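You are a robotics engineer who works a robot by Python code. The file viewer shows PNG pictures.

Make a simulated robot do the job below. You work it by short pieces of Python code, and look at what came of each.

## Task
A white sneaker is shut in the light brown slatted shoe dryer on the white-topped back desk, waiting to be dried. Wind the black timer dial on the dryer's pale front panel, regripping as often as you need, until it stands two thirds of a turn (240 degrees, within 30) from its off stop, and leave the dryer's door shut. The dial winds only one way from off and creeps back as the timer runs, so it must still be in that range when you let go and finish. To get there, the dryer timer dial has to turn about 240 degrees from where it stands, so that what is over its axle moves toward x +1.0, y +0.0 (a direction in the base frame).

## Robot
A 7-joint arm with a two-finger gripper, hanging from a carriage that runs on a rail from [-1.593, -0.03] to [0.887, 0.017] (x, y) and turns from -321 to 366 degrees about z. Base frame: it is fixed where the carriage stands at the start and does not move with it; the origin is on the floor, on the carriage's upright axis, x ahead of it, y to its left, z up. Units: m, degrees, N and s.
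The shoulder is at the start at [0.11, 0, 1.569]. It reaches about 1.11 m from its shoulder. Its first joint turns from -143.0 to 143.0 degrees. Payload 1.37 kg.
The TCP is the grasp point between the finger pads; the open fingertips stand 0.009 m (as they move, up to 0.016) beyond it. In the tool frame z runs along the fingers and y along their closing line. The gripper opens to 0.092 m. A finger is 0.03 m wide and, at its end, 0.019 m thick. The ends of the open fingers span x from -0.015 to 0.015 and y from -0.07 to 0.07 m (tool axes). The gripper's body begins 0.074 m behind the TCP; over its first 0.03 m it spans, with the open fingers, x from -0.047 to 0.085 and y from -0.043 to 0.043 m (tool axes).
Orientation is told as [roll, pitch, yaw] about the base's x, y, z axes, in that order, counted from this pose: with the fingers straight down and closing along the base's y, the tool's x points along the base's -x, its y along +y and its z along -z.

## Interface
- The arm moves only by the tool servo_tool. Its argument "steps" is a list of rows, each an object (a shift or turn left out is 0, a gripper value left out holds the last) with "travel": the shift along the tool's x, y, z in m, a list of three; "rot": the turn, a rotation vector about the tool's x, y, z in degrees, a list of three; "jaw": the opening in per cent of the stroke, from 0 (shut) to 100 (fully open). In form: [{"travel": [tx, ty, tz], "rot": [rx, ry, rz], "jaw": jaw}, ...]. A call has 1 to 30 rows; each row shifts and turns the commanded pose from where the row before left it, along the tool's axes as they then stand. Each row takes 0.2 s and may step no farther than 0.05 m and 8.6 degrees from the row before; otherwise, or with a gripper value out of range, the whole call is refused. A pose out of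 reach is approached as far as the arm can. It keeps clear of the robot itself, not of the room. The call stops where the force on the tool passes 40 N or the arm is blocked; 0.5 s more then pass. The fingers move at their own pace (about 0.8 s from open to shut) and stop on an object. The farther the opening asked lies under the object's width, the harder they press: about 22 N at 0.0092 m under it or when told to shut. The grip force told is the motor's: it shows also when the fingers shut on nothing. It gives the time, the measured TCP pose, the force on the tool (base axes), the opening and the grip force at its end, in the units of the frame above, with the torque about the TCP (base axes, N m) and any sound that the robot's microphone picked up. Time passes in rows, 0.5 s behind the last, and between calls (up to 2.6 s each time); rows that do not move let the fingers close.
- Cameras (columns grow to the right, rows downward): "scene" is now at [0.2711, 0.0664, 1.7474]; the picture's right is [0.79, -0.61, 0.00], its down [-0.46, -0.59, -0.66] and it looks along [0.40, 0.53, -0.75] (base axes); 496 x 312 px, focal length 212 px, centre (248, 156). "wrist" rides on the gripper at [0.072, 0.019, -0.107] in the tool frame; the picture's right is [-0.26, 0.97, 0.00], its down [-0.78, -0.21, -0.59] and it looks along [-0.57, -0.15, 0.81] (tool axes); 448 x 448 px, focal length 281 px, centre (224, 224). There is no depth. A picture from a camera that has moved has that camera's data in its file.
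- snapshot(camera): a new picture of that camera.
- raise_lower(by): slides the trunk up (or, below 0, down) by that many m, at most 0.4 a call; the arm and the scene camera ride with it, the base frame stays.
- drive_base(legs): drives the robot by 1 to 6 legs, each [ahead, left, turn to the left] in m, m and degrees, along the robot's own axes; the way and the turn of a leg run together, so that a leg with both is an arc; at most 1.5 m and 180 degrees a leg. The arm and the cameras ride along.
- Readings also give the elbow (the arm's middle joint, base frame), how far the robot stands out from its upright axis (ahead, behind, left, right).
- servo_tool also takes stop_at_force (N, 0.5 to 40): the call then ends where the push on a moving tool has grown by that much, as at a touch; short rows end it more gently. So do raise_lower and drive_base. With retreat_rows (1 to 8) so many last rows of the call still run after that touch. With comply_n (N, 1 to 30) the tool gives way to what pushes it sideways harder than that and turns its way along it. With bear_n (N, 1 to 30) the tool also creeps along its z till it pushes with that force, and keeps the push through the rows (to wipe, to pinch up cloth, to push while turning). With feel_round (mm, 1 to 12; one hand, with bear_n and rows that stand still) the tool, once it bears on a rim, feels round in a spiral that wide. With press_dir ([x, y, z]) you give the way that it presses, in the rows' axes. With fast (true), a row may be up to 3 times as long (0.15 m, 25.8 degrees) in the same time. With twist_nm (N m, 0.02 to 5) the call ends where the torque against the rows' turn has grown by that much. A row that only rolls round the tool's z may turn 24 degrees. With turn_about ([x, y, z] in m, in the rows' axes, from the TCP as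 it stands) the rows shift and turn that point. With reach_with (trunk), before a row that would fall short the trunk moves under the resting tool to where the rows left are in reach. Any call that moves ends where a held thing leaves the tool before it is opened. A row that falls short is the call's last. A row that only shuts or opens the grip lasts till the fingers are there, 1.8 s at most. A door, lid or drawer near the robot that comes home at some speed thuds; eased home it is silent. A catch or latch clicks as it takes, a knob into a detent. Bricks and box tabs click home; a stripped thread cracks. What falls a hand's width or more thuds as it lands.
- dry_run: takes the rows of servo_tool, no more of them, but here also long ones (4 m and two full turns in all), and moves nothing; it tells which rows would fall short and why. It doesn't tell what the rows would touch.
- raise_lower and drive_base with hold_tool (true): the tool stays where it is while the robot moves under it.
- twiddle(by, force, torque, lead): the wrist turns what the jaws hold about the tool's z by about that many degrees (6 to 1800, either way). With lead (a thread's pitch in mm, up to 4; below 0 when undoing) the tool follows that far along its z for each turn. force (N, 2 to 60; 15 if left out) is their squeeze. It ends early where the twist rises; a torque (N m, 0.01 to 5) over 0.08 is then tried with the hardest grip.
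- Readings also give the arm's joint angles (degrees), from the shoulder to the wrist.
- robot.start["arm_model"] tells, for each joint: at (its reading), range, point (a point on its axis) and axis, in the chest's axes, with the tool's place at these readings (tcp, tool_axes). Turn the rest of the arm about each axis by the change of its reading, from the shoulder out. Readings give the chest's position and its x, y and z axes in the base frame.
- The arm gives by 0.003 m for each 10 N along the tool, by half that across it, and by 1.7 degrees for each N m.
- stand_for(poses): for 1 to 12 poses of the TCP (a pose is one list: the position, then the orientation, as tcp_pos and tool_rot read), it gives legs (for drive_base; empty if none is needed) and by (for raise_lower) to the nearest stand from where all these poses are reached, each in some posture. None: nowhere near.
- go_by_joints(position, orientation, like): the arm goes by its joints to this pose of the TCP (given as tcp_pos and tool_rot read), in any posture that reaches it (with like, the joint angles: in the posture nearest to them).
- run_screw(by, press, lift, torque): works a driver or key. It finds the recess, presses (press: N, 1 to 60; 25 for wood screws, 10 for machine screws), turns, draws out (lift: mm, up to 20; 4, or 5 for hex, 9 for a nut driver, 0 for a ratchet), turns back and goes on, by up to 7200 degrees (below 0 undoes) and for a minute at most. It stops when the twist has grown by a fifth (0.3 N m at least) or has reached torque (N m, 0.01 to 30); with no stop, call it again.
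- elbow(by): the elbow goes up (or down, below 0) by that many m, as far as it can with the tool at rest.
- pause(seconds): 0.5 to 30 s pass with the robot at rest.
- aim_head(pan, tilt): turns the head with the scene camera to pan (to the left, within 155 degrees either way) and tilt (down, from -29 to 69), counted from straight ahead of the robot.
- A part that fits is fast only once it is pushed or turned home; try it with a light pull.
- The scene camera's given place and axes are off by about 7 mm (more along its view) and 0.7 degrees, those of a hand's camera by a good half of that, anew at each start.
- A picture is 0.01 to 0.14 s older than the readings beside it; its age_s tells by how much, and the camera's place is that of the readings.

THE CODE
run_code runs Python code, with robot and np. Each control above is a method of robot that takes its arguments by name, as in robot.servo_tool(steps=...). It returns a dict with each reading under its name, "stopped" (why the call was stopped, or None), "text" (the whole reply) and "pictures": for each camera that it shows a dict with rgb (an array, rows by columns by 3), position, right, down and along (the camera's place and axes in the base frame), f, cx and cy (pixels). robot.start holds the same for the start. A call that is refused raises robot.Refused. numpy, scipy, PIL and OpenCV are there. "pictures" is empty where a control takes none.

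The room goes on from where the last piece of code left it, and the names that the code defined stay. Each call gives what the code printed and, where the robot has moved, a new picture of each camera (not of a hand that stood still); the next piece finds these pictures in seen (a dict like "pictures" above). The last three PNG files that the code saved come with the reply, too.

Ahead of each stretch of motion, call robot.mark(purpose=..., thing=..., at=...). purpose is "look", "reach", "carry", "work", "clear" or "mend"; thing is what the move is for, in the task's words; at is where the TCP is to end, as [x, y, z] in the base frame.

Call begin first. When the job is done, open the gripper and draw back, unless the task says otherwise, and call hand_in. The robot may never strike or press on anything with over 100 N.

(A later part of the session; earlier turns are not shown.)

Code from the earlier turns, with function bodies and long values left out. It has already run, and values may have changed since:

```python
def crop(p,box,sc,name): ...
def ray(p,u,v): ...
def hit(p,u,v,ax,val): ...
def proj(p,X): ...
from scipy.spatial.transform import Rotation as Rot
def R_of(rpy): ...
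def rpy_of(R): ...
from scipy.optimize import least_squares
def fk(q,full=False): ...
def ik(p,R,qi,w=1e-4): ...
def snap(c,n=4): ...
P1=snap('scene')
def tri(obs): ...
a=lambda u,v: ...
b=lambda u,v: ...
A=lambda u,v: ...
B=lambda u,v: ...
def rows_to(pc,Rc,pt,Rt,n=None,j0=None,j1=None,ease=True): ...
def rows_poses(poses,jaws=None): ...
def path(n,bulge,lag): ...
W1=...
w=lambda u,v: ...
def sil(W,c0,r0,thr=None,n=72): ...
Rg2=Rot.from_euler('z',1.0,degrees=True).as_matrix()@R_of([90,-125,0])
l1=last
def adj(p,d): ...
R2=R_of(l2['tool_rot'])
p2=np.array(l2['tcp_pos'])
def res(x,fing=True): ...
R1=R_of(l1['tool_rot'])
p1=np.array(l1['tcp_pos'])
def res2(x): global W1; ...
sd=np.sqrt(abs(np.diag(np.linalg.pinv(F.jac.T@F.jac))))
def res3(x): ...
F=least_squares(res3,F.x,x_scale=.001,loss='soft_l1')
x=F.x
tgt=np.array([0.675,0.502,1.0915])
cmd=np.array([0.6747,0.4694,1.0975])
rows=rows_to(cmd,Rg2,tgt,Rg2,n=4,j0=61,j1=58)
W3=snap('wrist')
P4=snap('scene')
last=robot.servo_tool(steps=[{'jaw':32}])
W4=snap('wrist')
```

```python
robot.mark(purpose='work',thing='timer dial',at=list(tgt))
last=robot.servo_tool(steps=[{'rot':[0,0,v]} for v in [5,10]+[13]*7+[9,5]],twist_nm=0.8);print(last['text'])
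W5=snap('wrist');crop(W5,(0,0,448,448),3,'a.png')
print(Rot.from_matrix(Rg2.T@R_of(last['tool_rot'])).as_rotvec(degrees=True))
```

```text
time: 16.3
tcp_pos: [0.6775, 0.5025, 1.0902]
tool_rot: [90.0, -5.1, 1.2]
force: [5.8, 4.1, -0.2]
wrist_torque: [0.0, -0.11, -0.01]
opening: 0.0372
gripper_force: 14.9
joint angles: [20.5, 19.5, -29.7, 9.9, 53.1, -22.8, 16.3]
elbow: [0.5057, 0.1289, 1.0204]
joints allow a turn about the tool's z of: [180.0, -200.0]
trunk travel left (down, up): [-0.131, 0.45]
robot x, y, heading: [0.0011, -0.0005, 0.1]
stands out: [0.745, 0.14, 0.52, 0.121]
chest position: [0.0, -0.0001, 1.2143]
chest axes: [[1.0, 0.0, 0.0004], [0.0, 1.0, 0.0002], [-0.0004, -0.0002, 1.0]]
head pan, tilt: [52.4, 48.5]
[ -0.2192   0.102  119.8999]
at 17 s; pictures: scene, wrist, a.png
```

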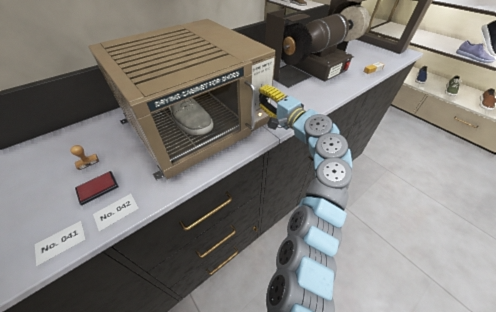

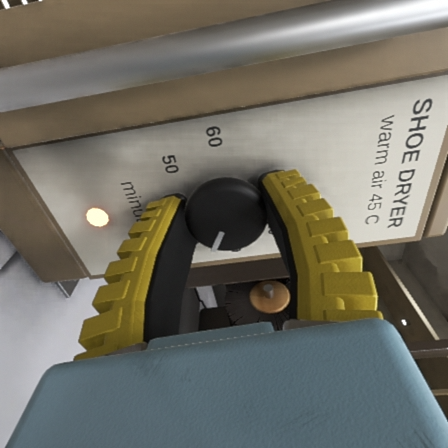

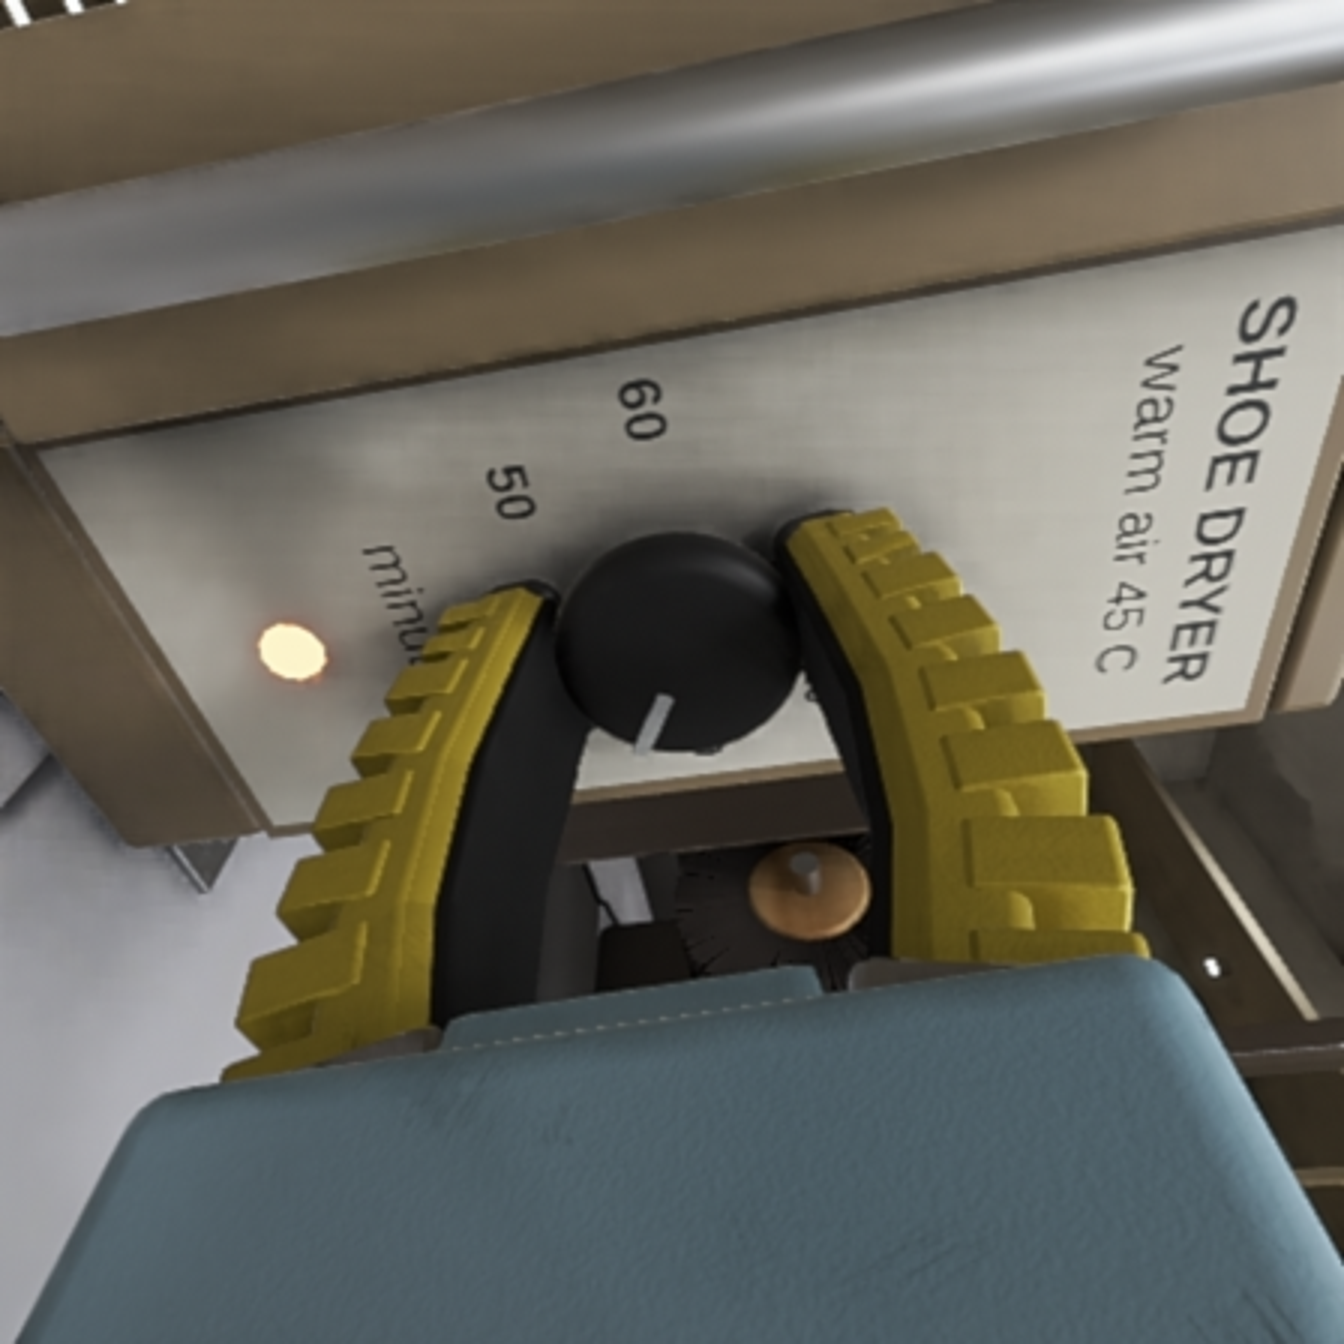

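```python
robot.mark(purpose='work',thing='timer dial',at=list(tgt))
last=robot.servo_tool(steps=[{'rot':[0,0,v]} for v in [5,10]+[14]*7+[10,5]],twist_nm=0.7);print(last['text'])
W6=snap('wrist');crop(W6,(0,0,448,448),3,'a.png')
print(Rot.from_matrix(Rg2.T@R_of(last['tool_rot'])).as_rotvec(degrees=True))
print(robot.dry_run(steps=[{'travel':[0,0,-0.02]}]*7)['text'])
```

```text
time: 19.3
tcp_pos: [0.6747, 0.5021, 1.091]
tool_rot: [-89.7, 57.3, -178.6]
force: [2.5, 2.9, 0.1]
wrist_torque: [-0.09, -0.03, 0.01]
opening: 0.0372
gripper_force: 15.2
joint angles: [21.7, 19.5, -30.4, 9.6, 52.7, -22.6, 143.7]
elbow: [0.4998, 0.1255, 1.0213]
joints allow a turn about the tool's z of: [50.0, -330.0]
trunk travel left (down, up): [-0.131, 0.45]
robot x, y, heading: [0.0011, -0.0005, 0.1]
stands out: [0.757, 0.14, 0.52, 0.124]
chest position: [-0.0002, -0.0002, 1.2141]
chest axes: [[1.0, 0.0001, 0.0002], [-0.0001, 1.0, 0.0001], [-0.0002, -0.0001, 1.0]]
head pan, tilt: [52.4, 48.5]
[  -0.1877   -0.1779 -112.3004]
every row is in reach
at 20 s; pictures: scene, wrist, a.png
```

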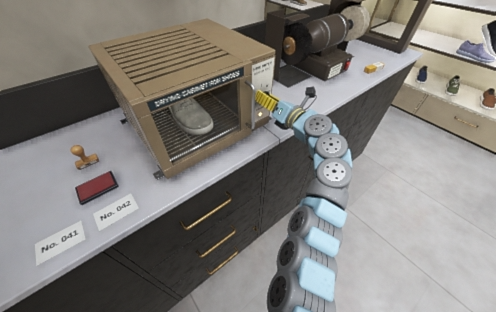

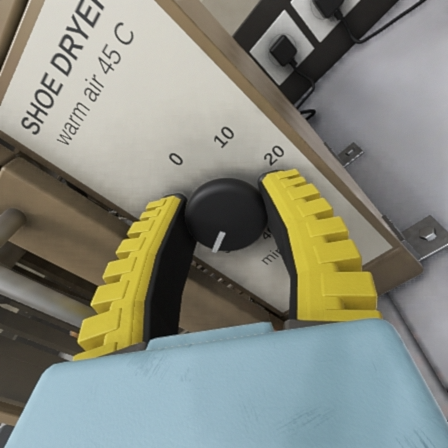

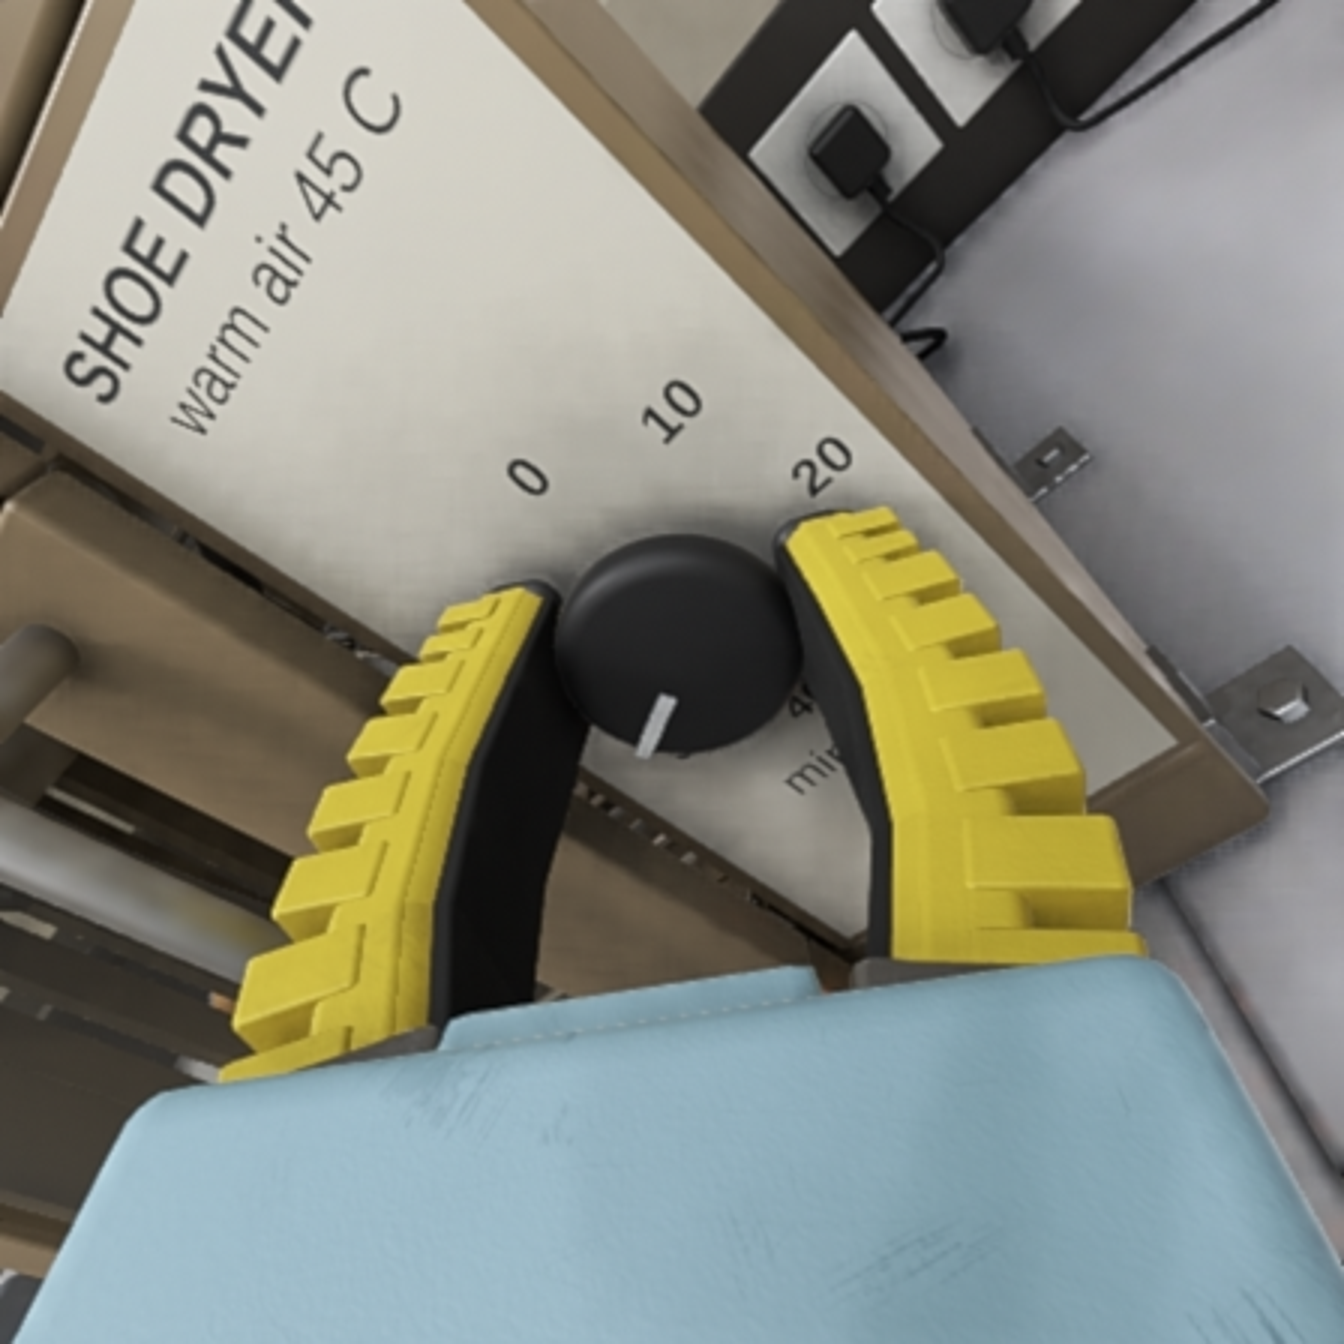

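```python
robot.mark(purpose='clear',thing='timer dial',at=[0.677,0.367,1.091])
steps=[{'jaw':57}]+[{'travel':[0,0,-d],'jaw':j} for d,j in[(.008,57),(.016,57),(.024,57),(.026,57),(.026,65),(.02,85),(.01,100),(.005,100)]]
last=robot.servo_tool(steps=steps);print(last['text'])
W7=snap('wrist');P7=snap('scene');crop(W7,(160,70,280,190),8,'a.png');crop(P7,(0,0,496,312),3,'b.png')
```

```text
time: 23.2
tcp_pos: [0.6782, 0.3685, 1.0911]
tool_rot: [-90.5, 57.3, -179.1]
force: [0.1, -0.8, -0.4]
wrist_torque: [-0.01, 0.03, 0.0]
opening: 0.0919
gripper_force: 0.1
joint angles: [25.9, 14.8, -28.3, 16.5, 49.6, -31.3, 151.6]
elbow: [0.4873, 0.0678, 0.9823]
joints allow a turn about the tool's z of: [20.0, -330.0]
trunk travel left (down, up): [-0.131, 0.45]
robot x, y, heading: [0.0011, -0.0005, 0.1]
stands out: [0.761, 0.14, 0.381, 0.127]
chest position: [-0.0004, -0.0003, 1.214]
chest axes: [[1.0, 0.0, 0.0], [0.0, 1.0, 0.0], [0.0, 0.0, 1.0]]
head pan, tilt: [52.4, 48.5]
at 24 s; pictures: scene, wrist, a.png, b.png
```

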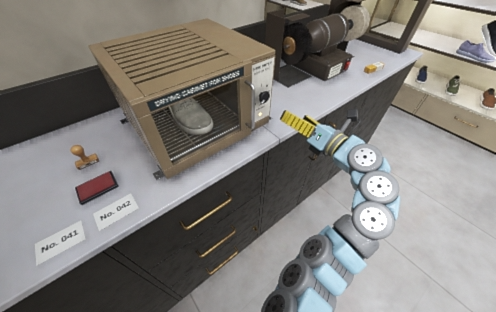

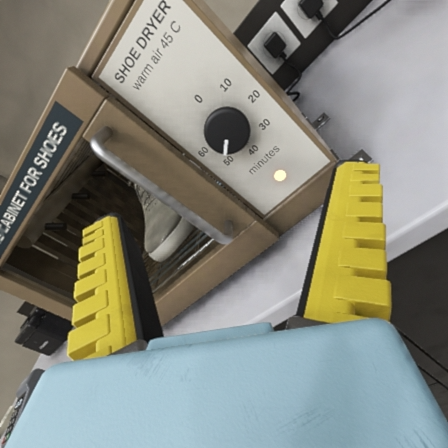

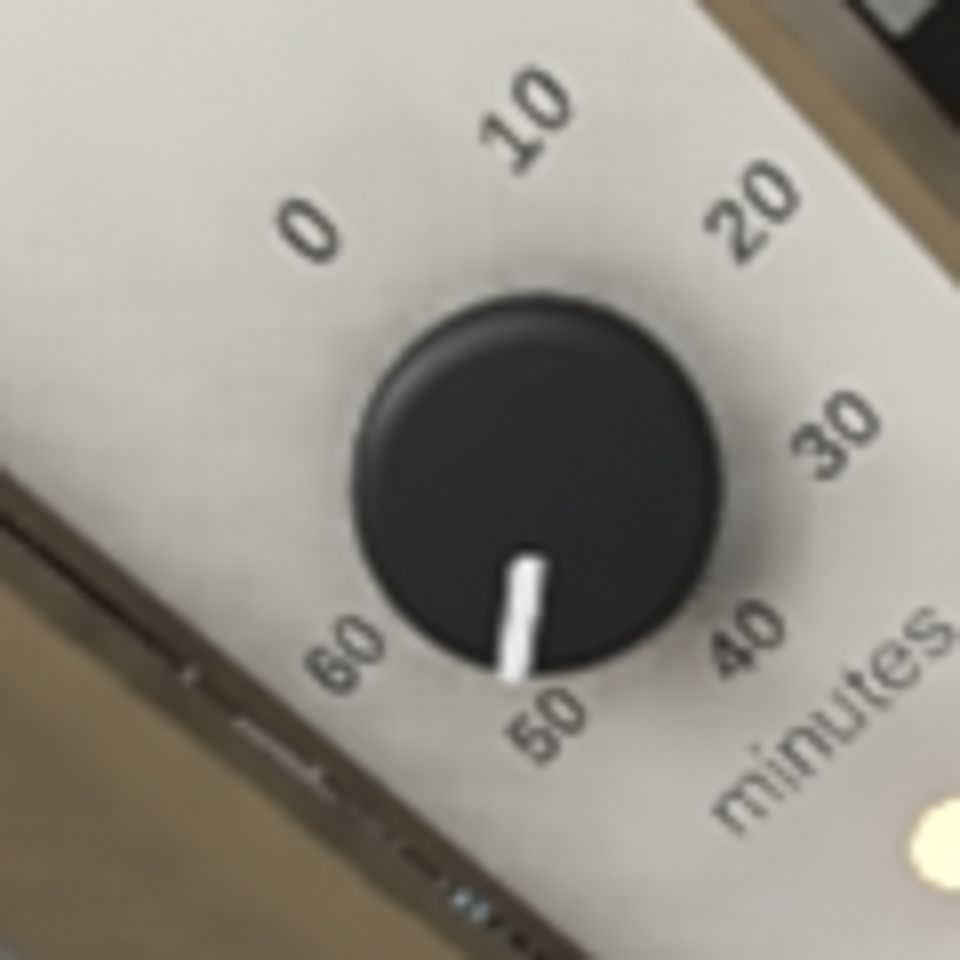

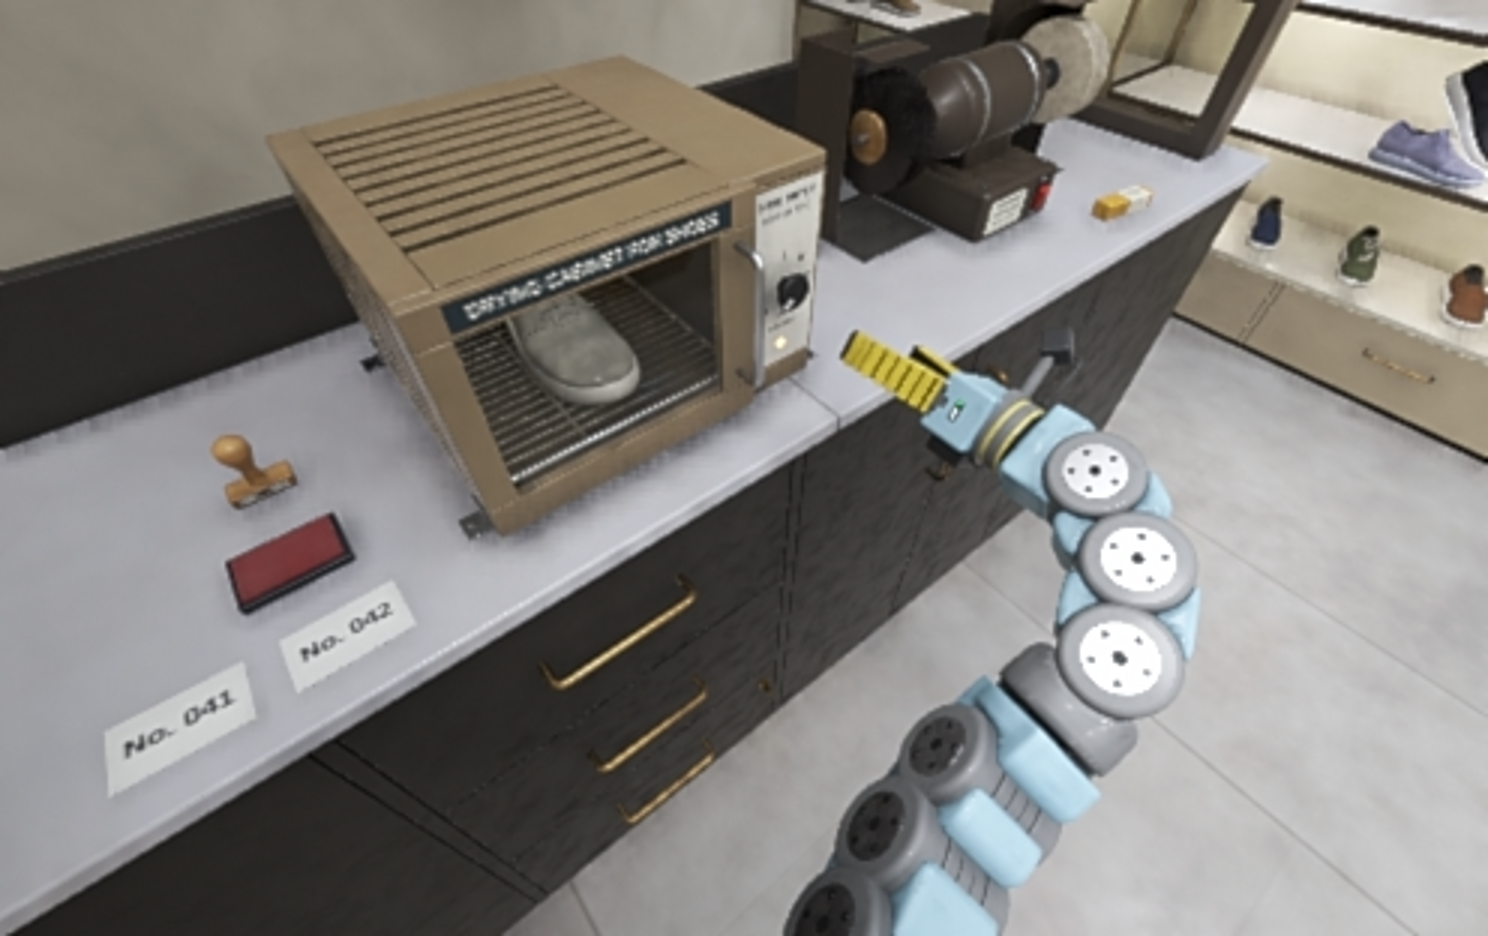

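```python
def ang(W,y=0.501):
    W=adj(W,x[9:15]);g=np.asarray(W['rgb']).astype(float).mean(2)
    c=np.array([160+537/8,70+487/8]);vv,uu=np.mgrid[:448,:448]
    m=(np.hypot(uu+.5-c[0],vv+.5-c[1])<21)&(g>90)&(vv>c[1])
    Pw=np.array([hit(W,u+.5,v+.5,1,y) for u,v in zip(uu[m],vv[m])])[:,[0,2]];wt=g[m]-50
    mu=np.average(Pw,0,wt);ev=np.linalg.eigh(np.cov(Pw.T,aweights=wt))[1][:,1]
    if ev[1]>0: ev=-ev
    return np.degrees(np.arctan2(*ev))%360
print(ang(W7),ang(seen['wrist']))
w7=adj(W7,x[9:15])
d=hit(w7,160+512/8,70+682/8,1,.501)-hit(w7,160+529/8,70+556/8,1,.501);print(np.degrees(np.arctan2(d[0],d[2]))%360)
d=hit(w7,160+308/8,70+232/8,1,.524)-hit(w7,160+747/8,70+641/8,1,.524);print('zero dir',np.degrees(np.arctan2(d[0],d[2])))
w6=adj(W6,x[9:15]);d=hit(w6,642/3,757/3,1,.501)-hit(w6,668/3,695/3,1,.501);print('held',np.degrees(np.arctan2(d[0],d[2]))%360)
```

```text
235.34181864897783 233.52059118603864
234.70839674028883
zero dir -0.30636063617608905
held 245.68573038479198
at 24 s; pictures: none, as the robot has not moved
```

```python
def ang2(W,y=0.501):
    W=adj(W,x[9:15]);g=np.asarray(W['rgb']).astype(float).mean(2)
    c=np.array([160+537/8,70+487/8]);vv,uu=np.mgrid[:448,:448]
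    m=(np.hypot(uu+.5-c[0],vv+.5-c[1])<21)&(g>70)&(vv>c[1]);wt=g[m]-50
    return np.average(np.c_[uu[m],vv[m]],0,wt)
print(ang2(W7),ang2(seen['wrist']))
for i in range(3):
    rr=robot.snapshot(camera='wrist');W=rr['pictures']['wrist'];print(ang(W),ang2(W),W['age_s'])
crop(W,(160,70,280,190),8,'a.png')
```

```text
[224.7568 145.2887] [225.3592 145.3378]
223.5756563041485 [227.2221 145.1487] 0.04
221.2032906767657 [227.521  145.3108] 0.036
221.49888965333375 [227.6786 145.3877] 0.036
at 26 s; pictures: a.png
```

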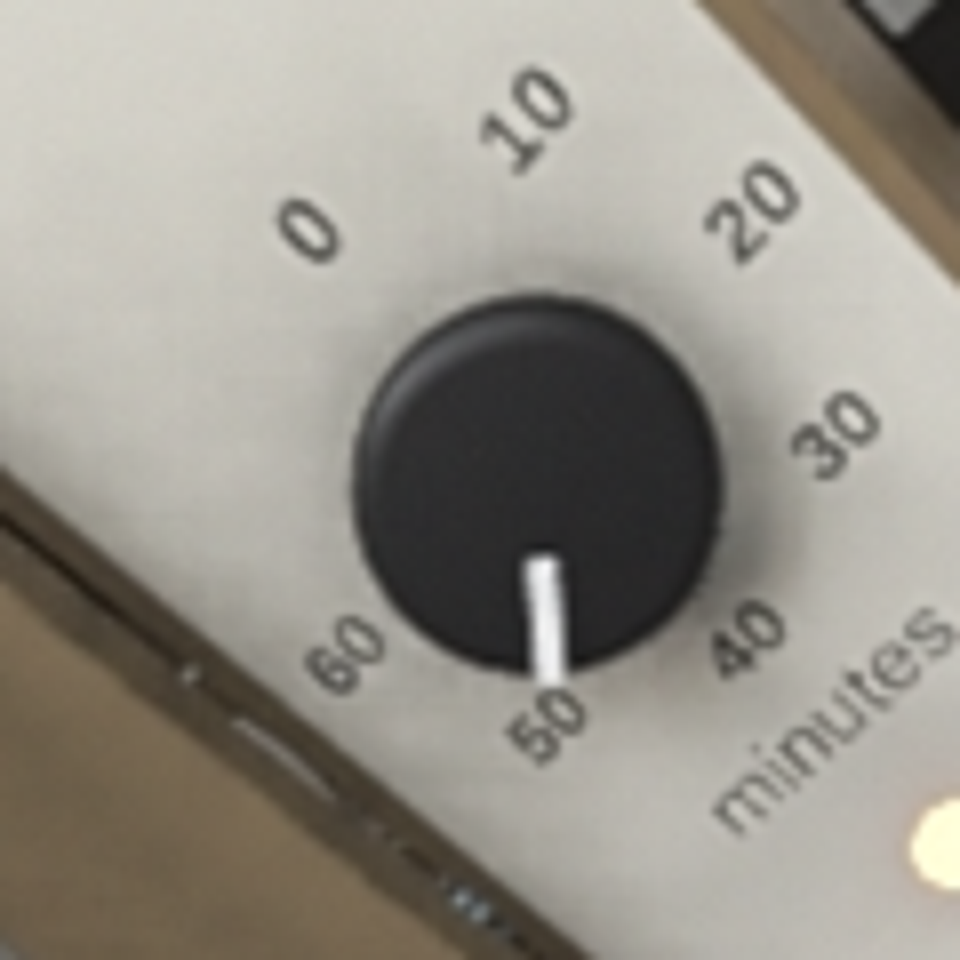

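```python
robot.mark(purpose='reach',thing='timer dial',at=[0.6755,0.503,1.091])
tr=[.005,.012,.02,.024,.024,.02,.015,.01,.005];ro=[-6,-8.4,-8.4,-8.4,-8.4,-8.4,-8.4,-7.6,-4]
steps=[{'travel':[0,0,d],'rot':[0,0,q],'jaw':57} for d,q in zip(tr,ro)]+[{'jaw':57},{'jaw':32}]
last=robot.servo_tool(steps=steps);print(last['text'])
W8=robot.snapshot(camera='wrist')['pictures']['wrist'];crop(W8,(150,130,310,290),6,'a.png')
```

```text
time: 29.6
tcp_pos: [0.6759, 0.5033, 1.0919]
tool_rot: [90.3, 54.8, 1.6]
force: [3.4, 0.5, 1.3]
mean force: [1.48, 0.6, 1.17]
wrist_torque: [0.05, -0.05, 0.06]
opening: 0.0371
gripper_force: 17.3
joint angles: [7.3, 18.3, -21.9, 14.0, 56.0, -25.0, 82.4]
elbow: [0.5014, 0.1441, 0.9943]
joints allow a turn about the tool's z of: [120.0, -260.0]
trunk travel left (down, up): [-0.131, 0.45]
robot x, y, heading: [0.0011, -0.0005, 0.1]
stands out: [0.746, 0.14, 0.521, 0.1]
chest position: [0.0001, -0.0, 1.214]
chest axes: [[1.0, 0.0, 0.0005], [0.0, 1.0, 0.0003], [-0.0005, -0.0003, 1.0]]
head pan, tilt: [52.4, 48.5]
at 30 s; pictures: scene, wrist, a.png
```

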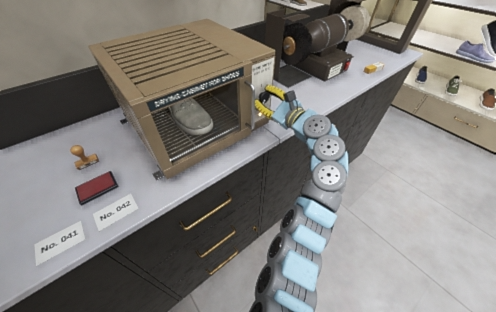

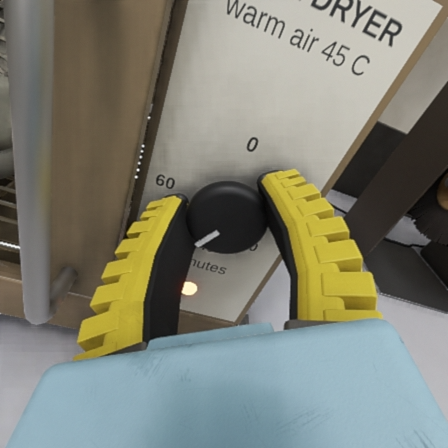

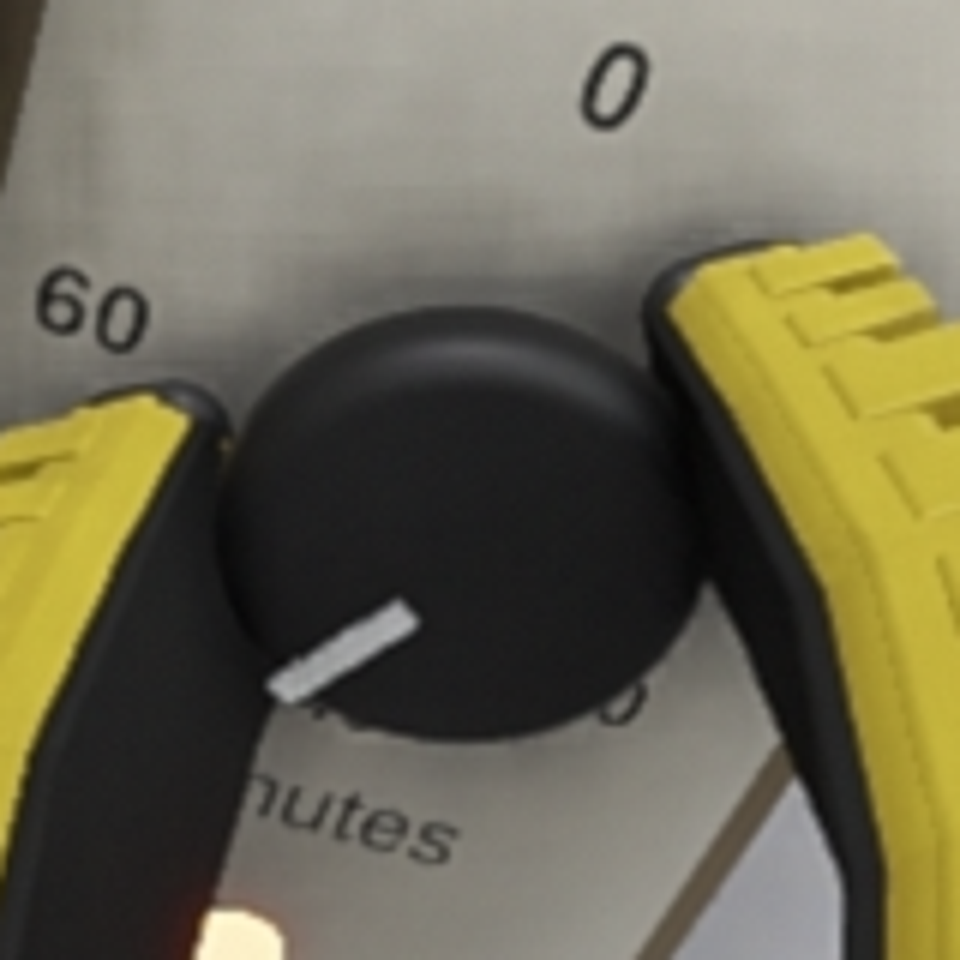

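```python
w8=adj(W8,x[9:15]);d=hit(w8,150+277/6,130+696/6,1,.501)-hit(w8,150+410/6,130+610/6,1,.501);a0=np.degrees(np.arctan2(d[0],d[2]))%360;print('now',a0)
assert 195<a0<222
wts=np.array([.4,.8,1,1,.8,.4]);turn=(264-a0)*wts/wts.sum()
robot.mark(purpose='work',thing='timer dial',at=[0.6755,0.503,1.091])
last=robot.servo_tool(steps=[{'rot':[0,0,float(v)]} for v in turn],twist_nm=0.5);print(last['text'])
if last['stopped'] is None:
    robot.mark(purpose='clear',thing='timer dial',at=[0.678,0.368,1.091])
    steps=[{'jaw':57}]+[{'travel':[0,0,-d],'jaw':j} for d,j in[(.012,57),(.028,57),(.036,57),(.032,75),(.02,100),(.007,100)]]
    last=robot.servo_tool(steps=steps);print(last['text'])
    W9=last['pictures'].get('wrist') or robot.snapshot(camera='wrist')['pictures']['wrist']
    crop(W9,(160,70,280,190),8,'a.png');print('angle',ang(W9))
```

```text
now 210.15746328056198
time: 31.4
tcp_pos: [0.6764, 0.5034, 1.0919]
tool_rot: [-90.2, 71.7, -178.8]
force: [6.5, 2.7, -0.2]
wrist_torque: [0.02, -0.08, 0.0]
opening: 0.0376
gripper_force: 17.4
joint angles: [17.5, 19.0, -28.1, 11.1, 52.8, -23.5, 131.4]
elbow: [0.5006, 0.1349, 1.0101]
joints allow a turn about the tool's z of: [70.0, -310.0]
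trunk travel left (down, up): [-0.131, 0.45]
robot x, y, heading: [0.0012, -0.0005, 0.1]
stands out: [0.745, 0.139, 0.521, 0.111]
chest position: [0.001, 0.0005, 1.214]
chest axes: [[1.0, 0.0001, 0.0009], [-0.0001, 1.0, 0.0005], [-0.0009, -0.0005, 1.0]]
head pan, tilt: [52.4, 48.5]
time: 33.9
tcp_pos: [0.6776, 0.3676, 1.0902]
tool_rot: [-90.7, 71.4, -179.1]
force: [-0.6, 1.3, -0.2]
wrist_torque: [0.01, 0.0, 0.0]
opening: 0.092
gripper_force: 0.1
joint angles: [25.7, 14.9, -28.0, 16.6, 50.1, -31.4, 137.6]
elbow: [0.4877, 0.072, 0.9818]
joints allow a turn about the tool's z of: [40.0, -320.0]
trunk travel left (down, up): [-0.131, 0.45]
robot x, y, heading: [0.0011, -0.0005, 0.1]
stands out: [0.75, 0.14, 0.381, 0.126]
chest position: [-0.0006, -0.0002, 1.2143]
chest axes: [[1.0, 0.0, 0.0], [0.0, 1.0, 0.0001], [0.0, -0.0001, 1.0]]
head pan, tilt: [52.4, 48.5]
angle 255.8422349232275
at 34 s; pictures: scene, wrist, a.png
```

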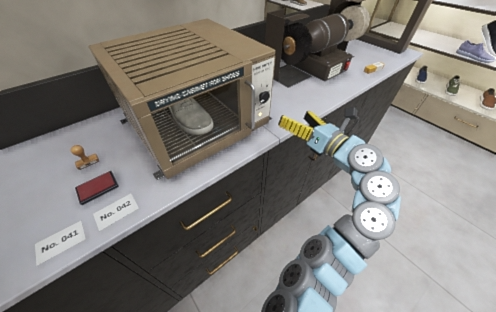

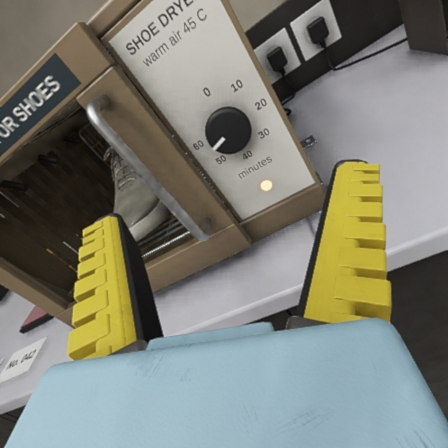

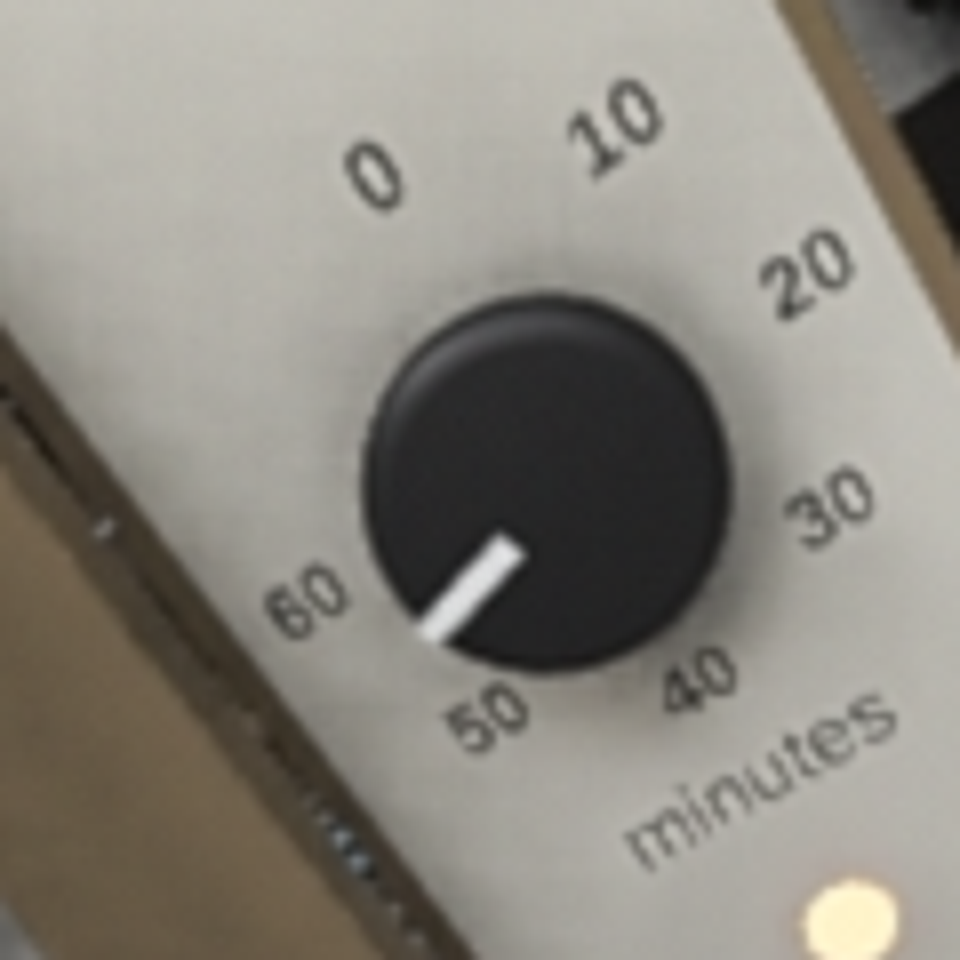

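Request:
hand_in()

```text
Handed in.
```

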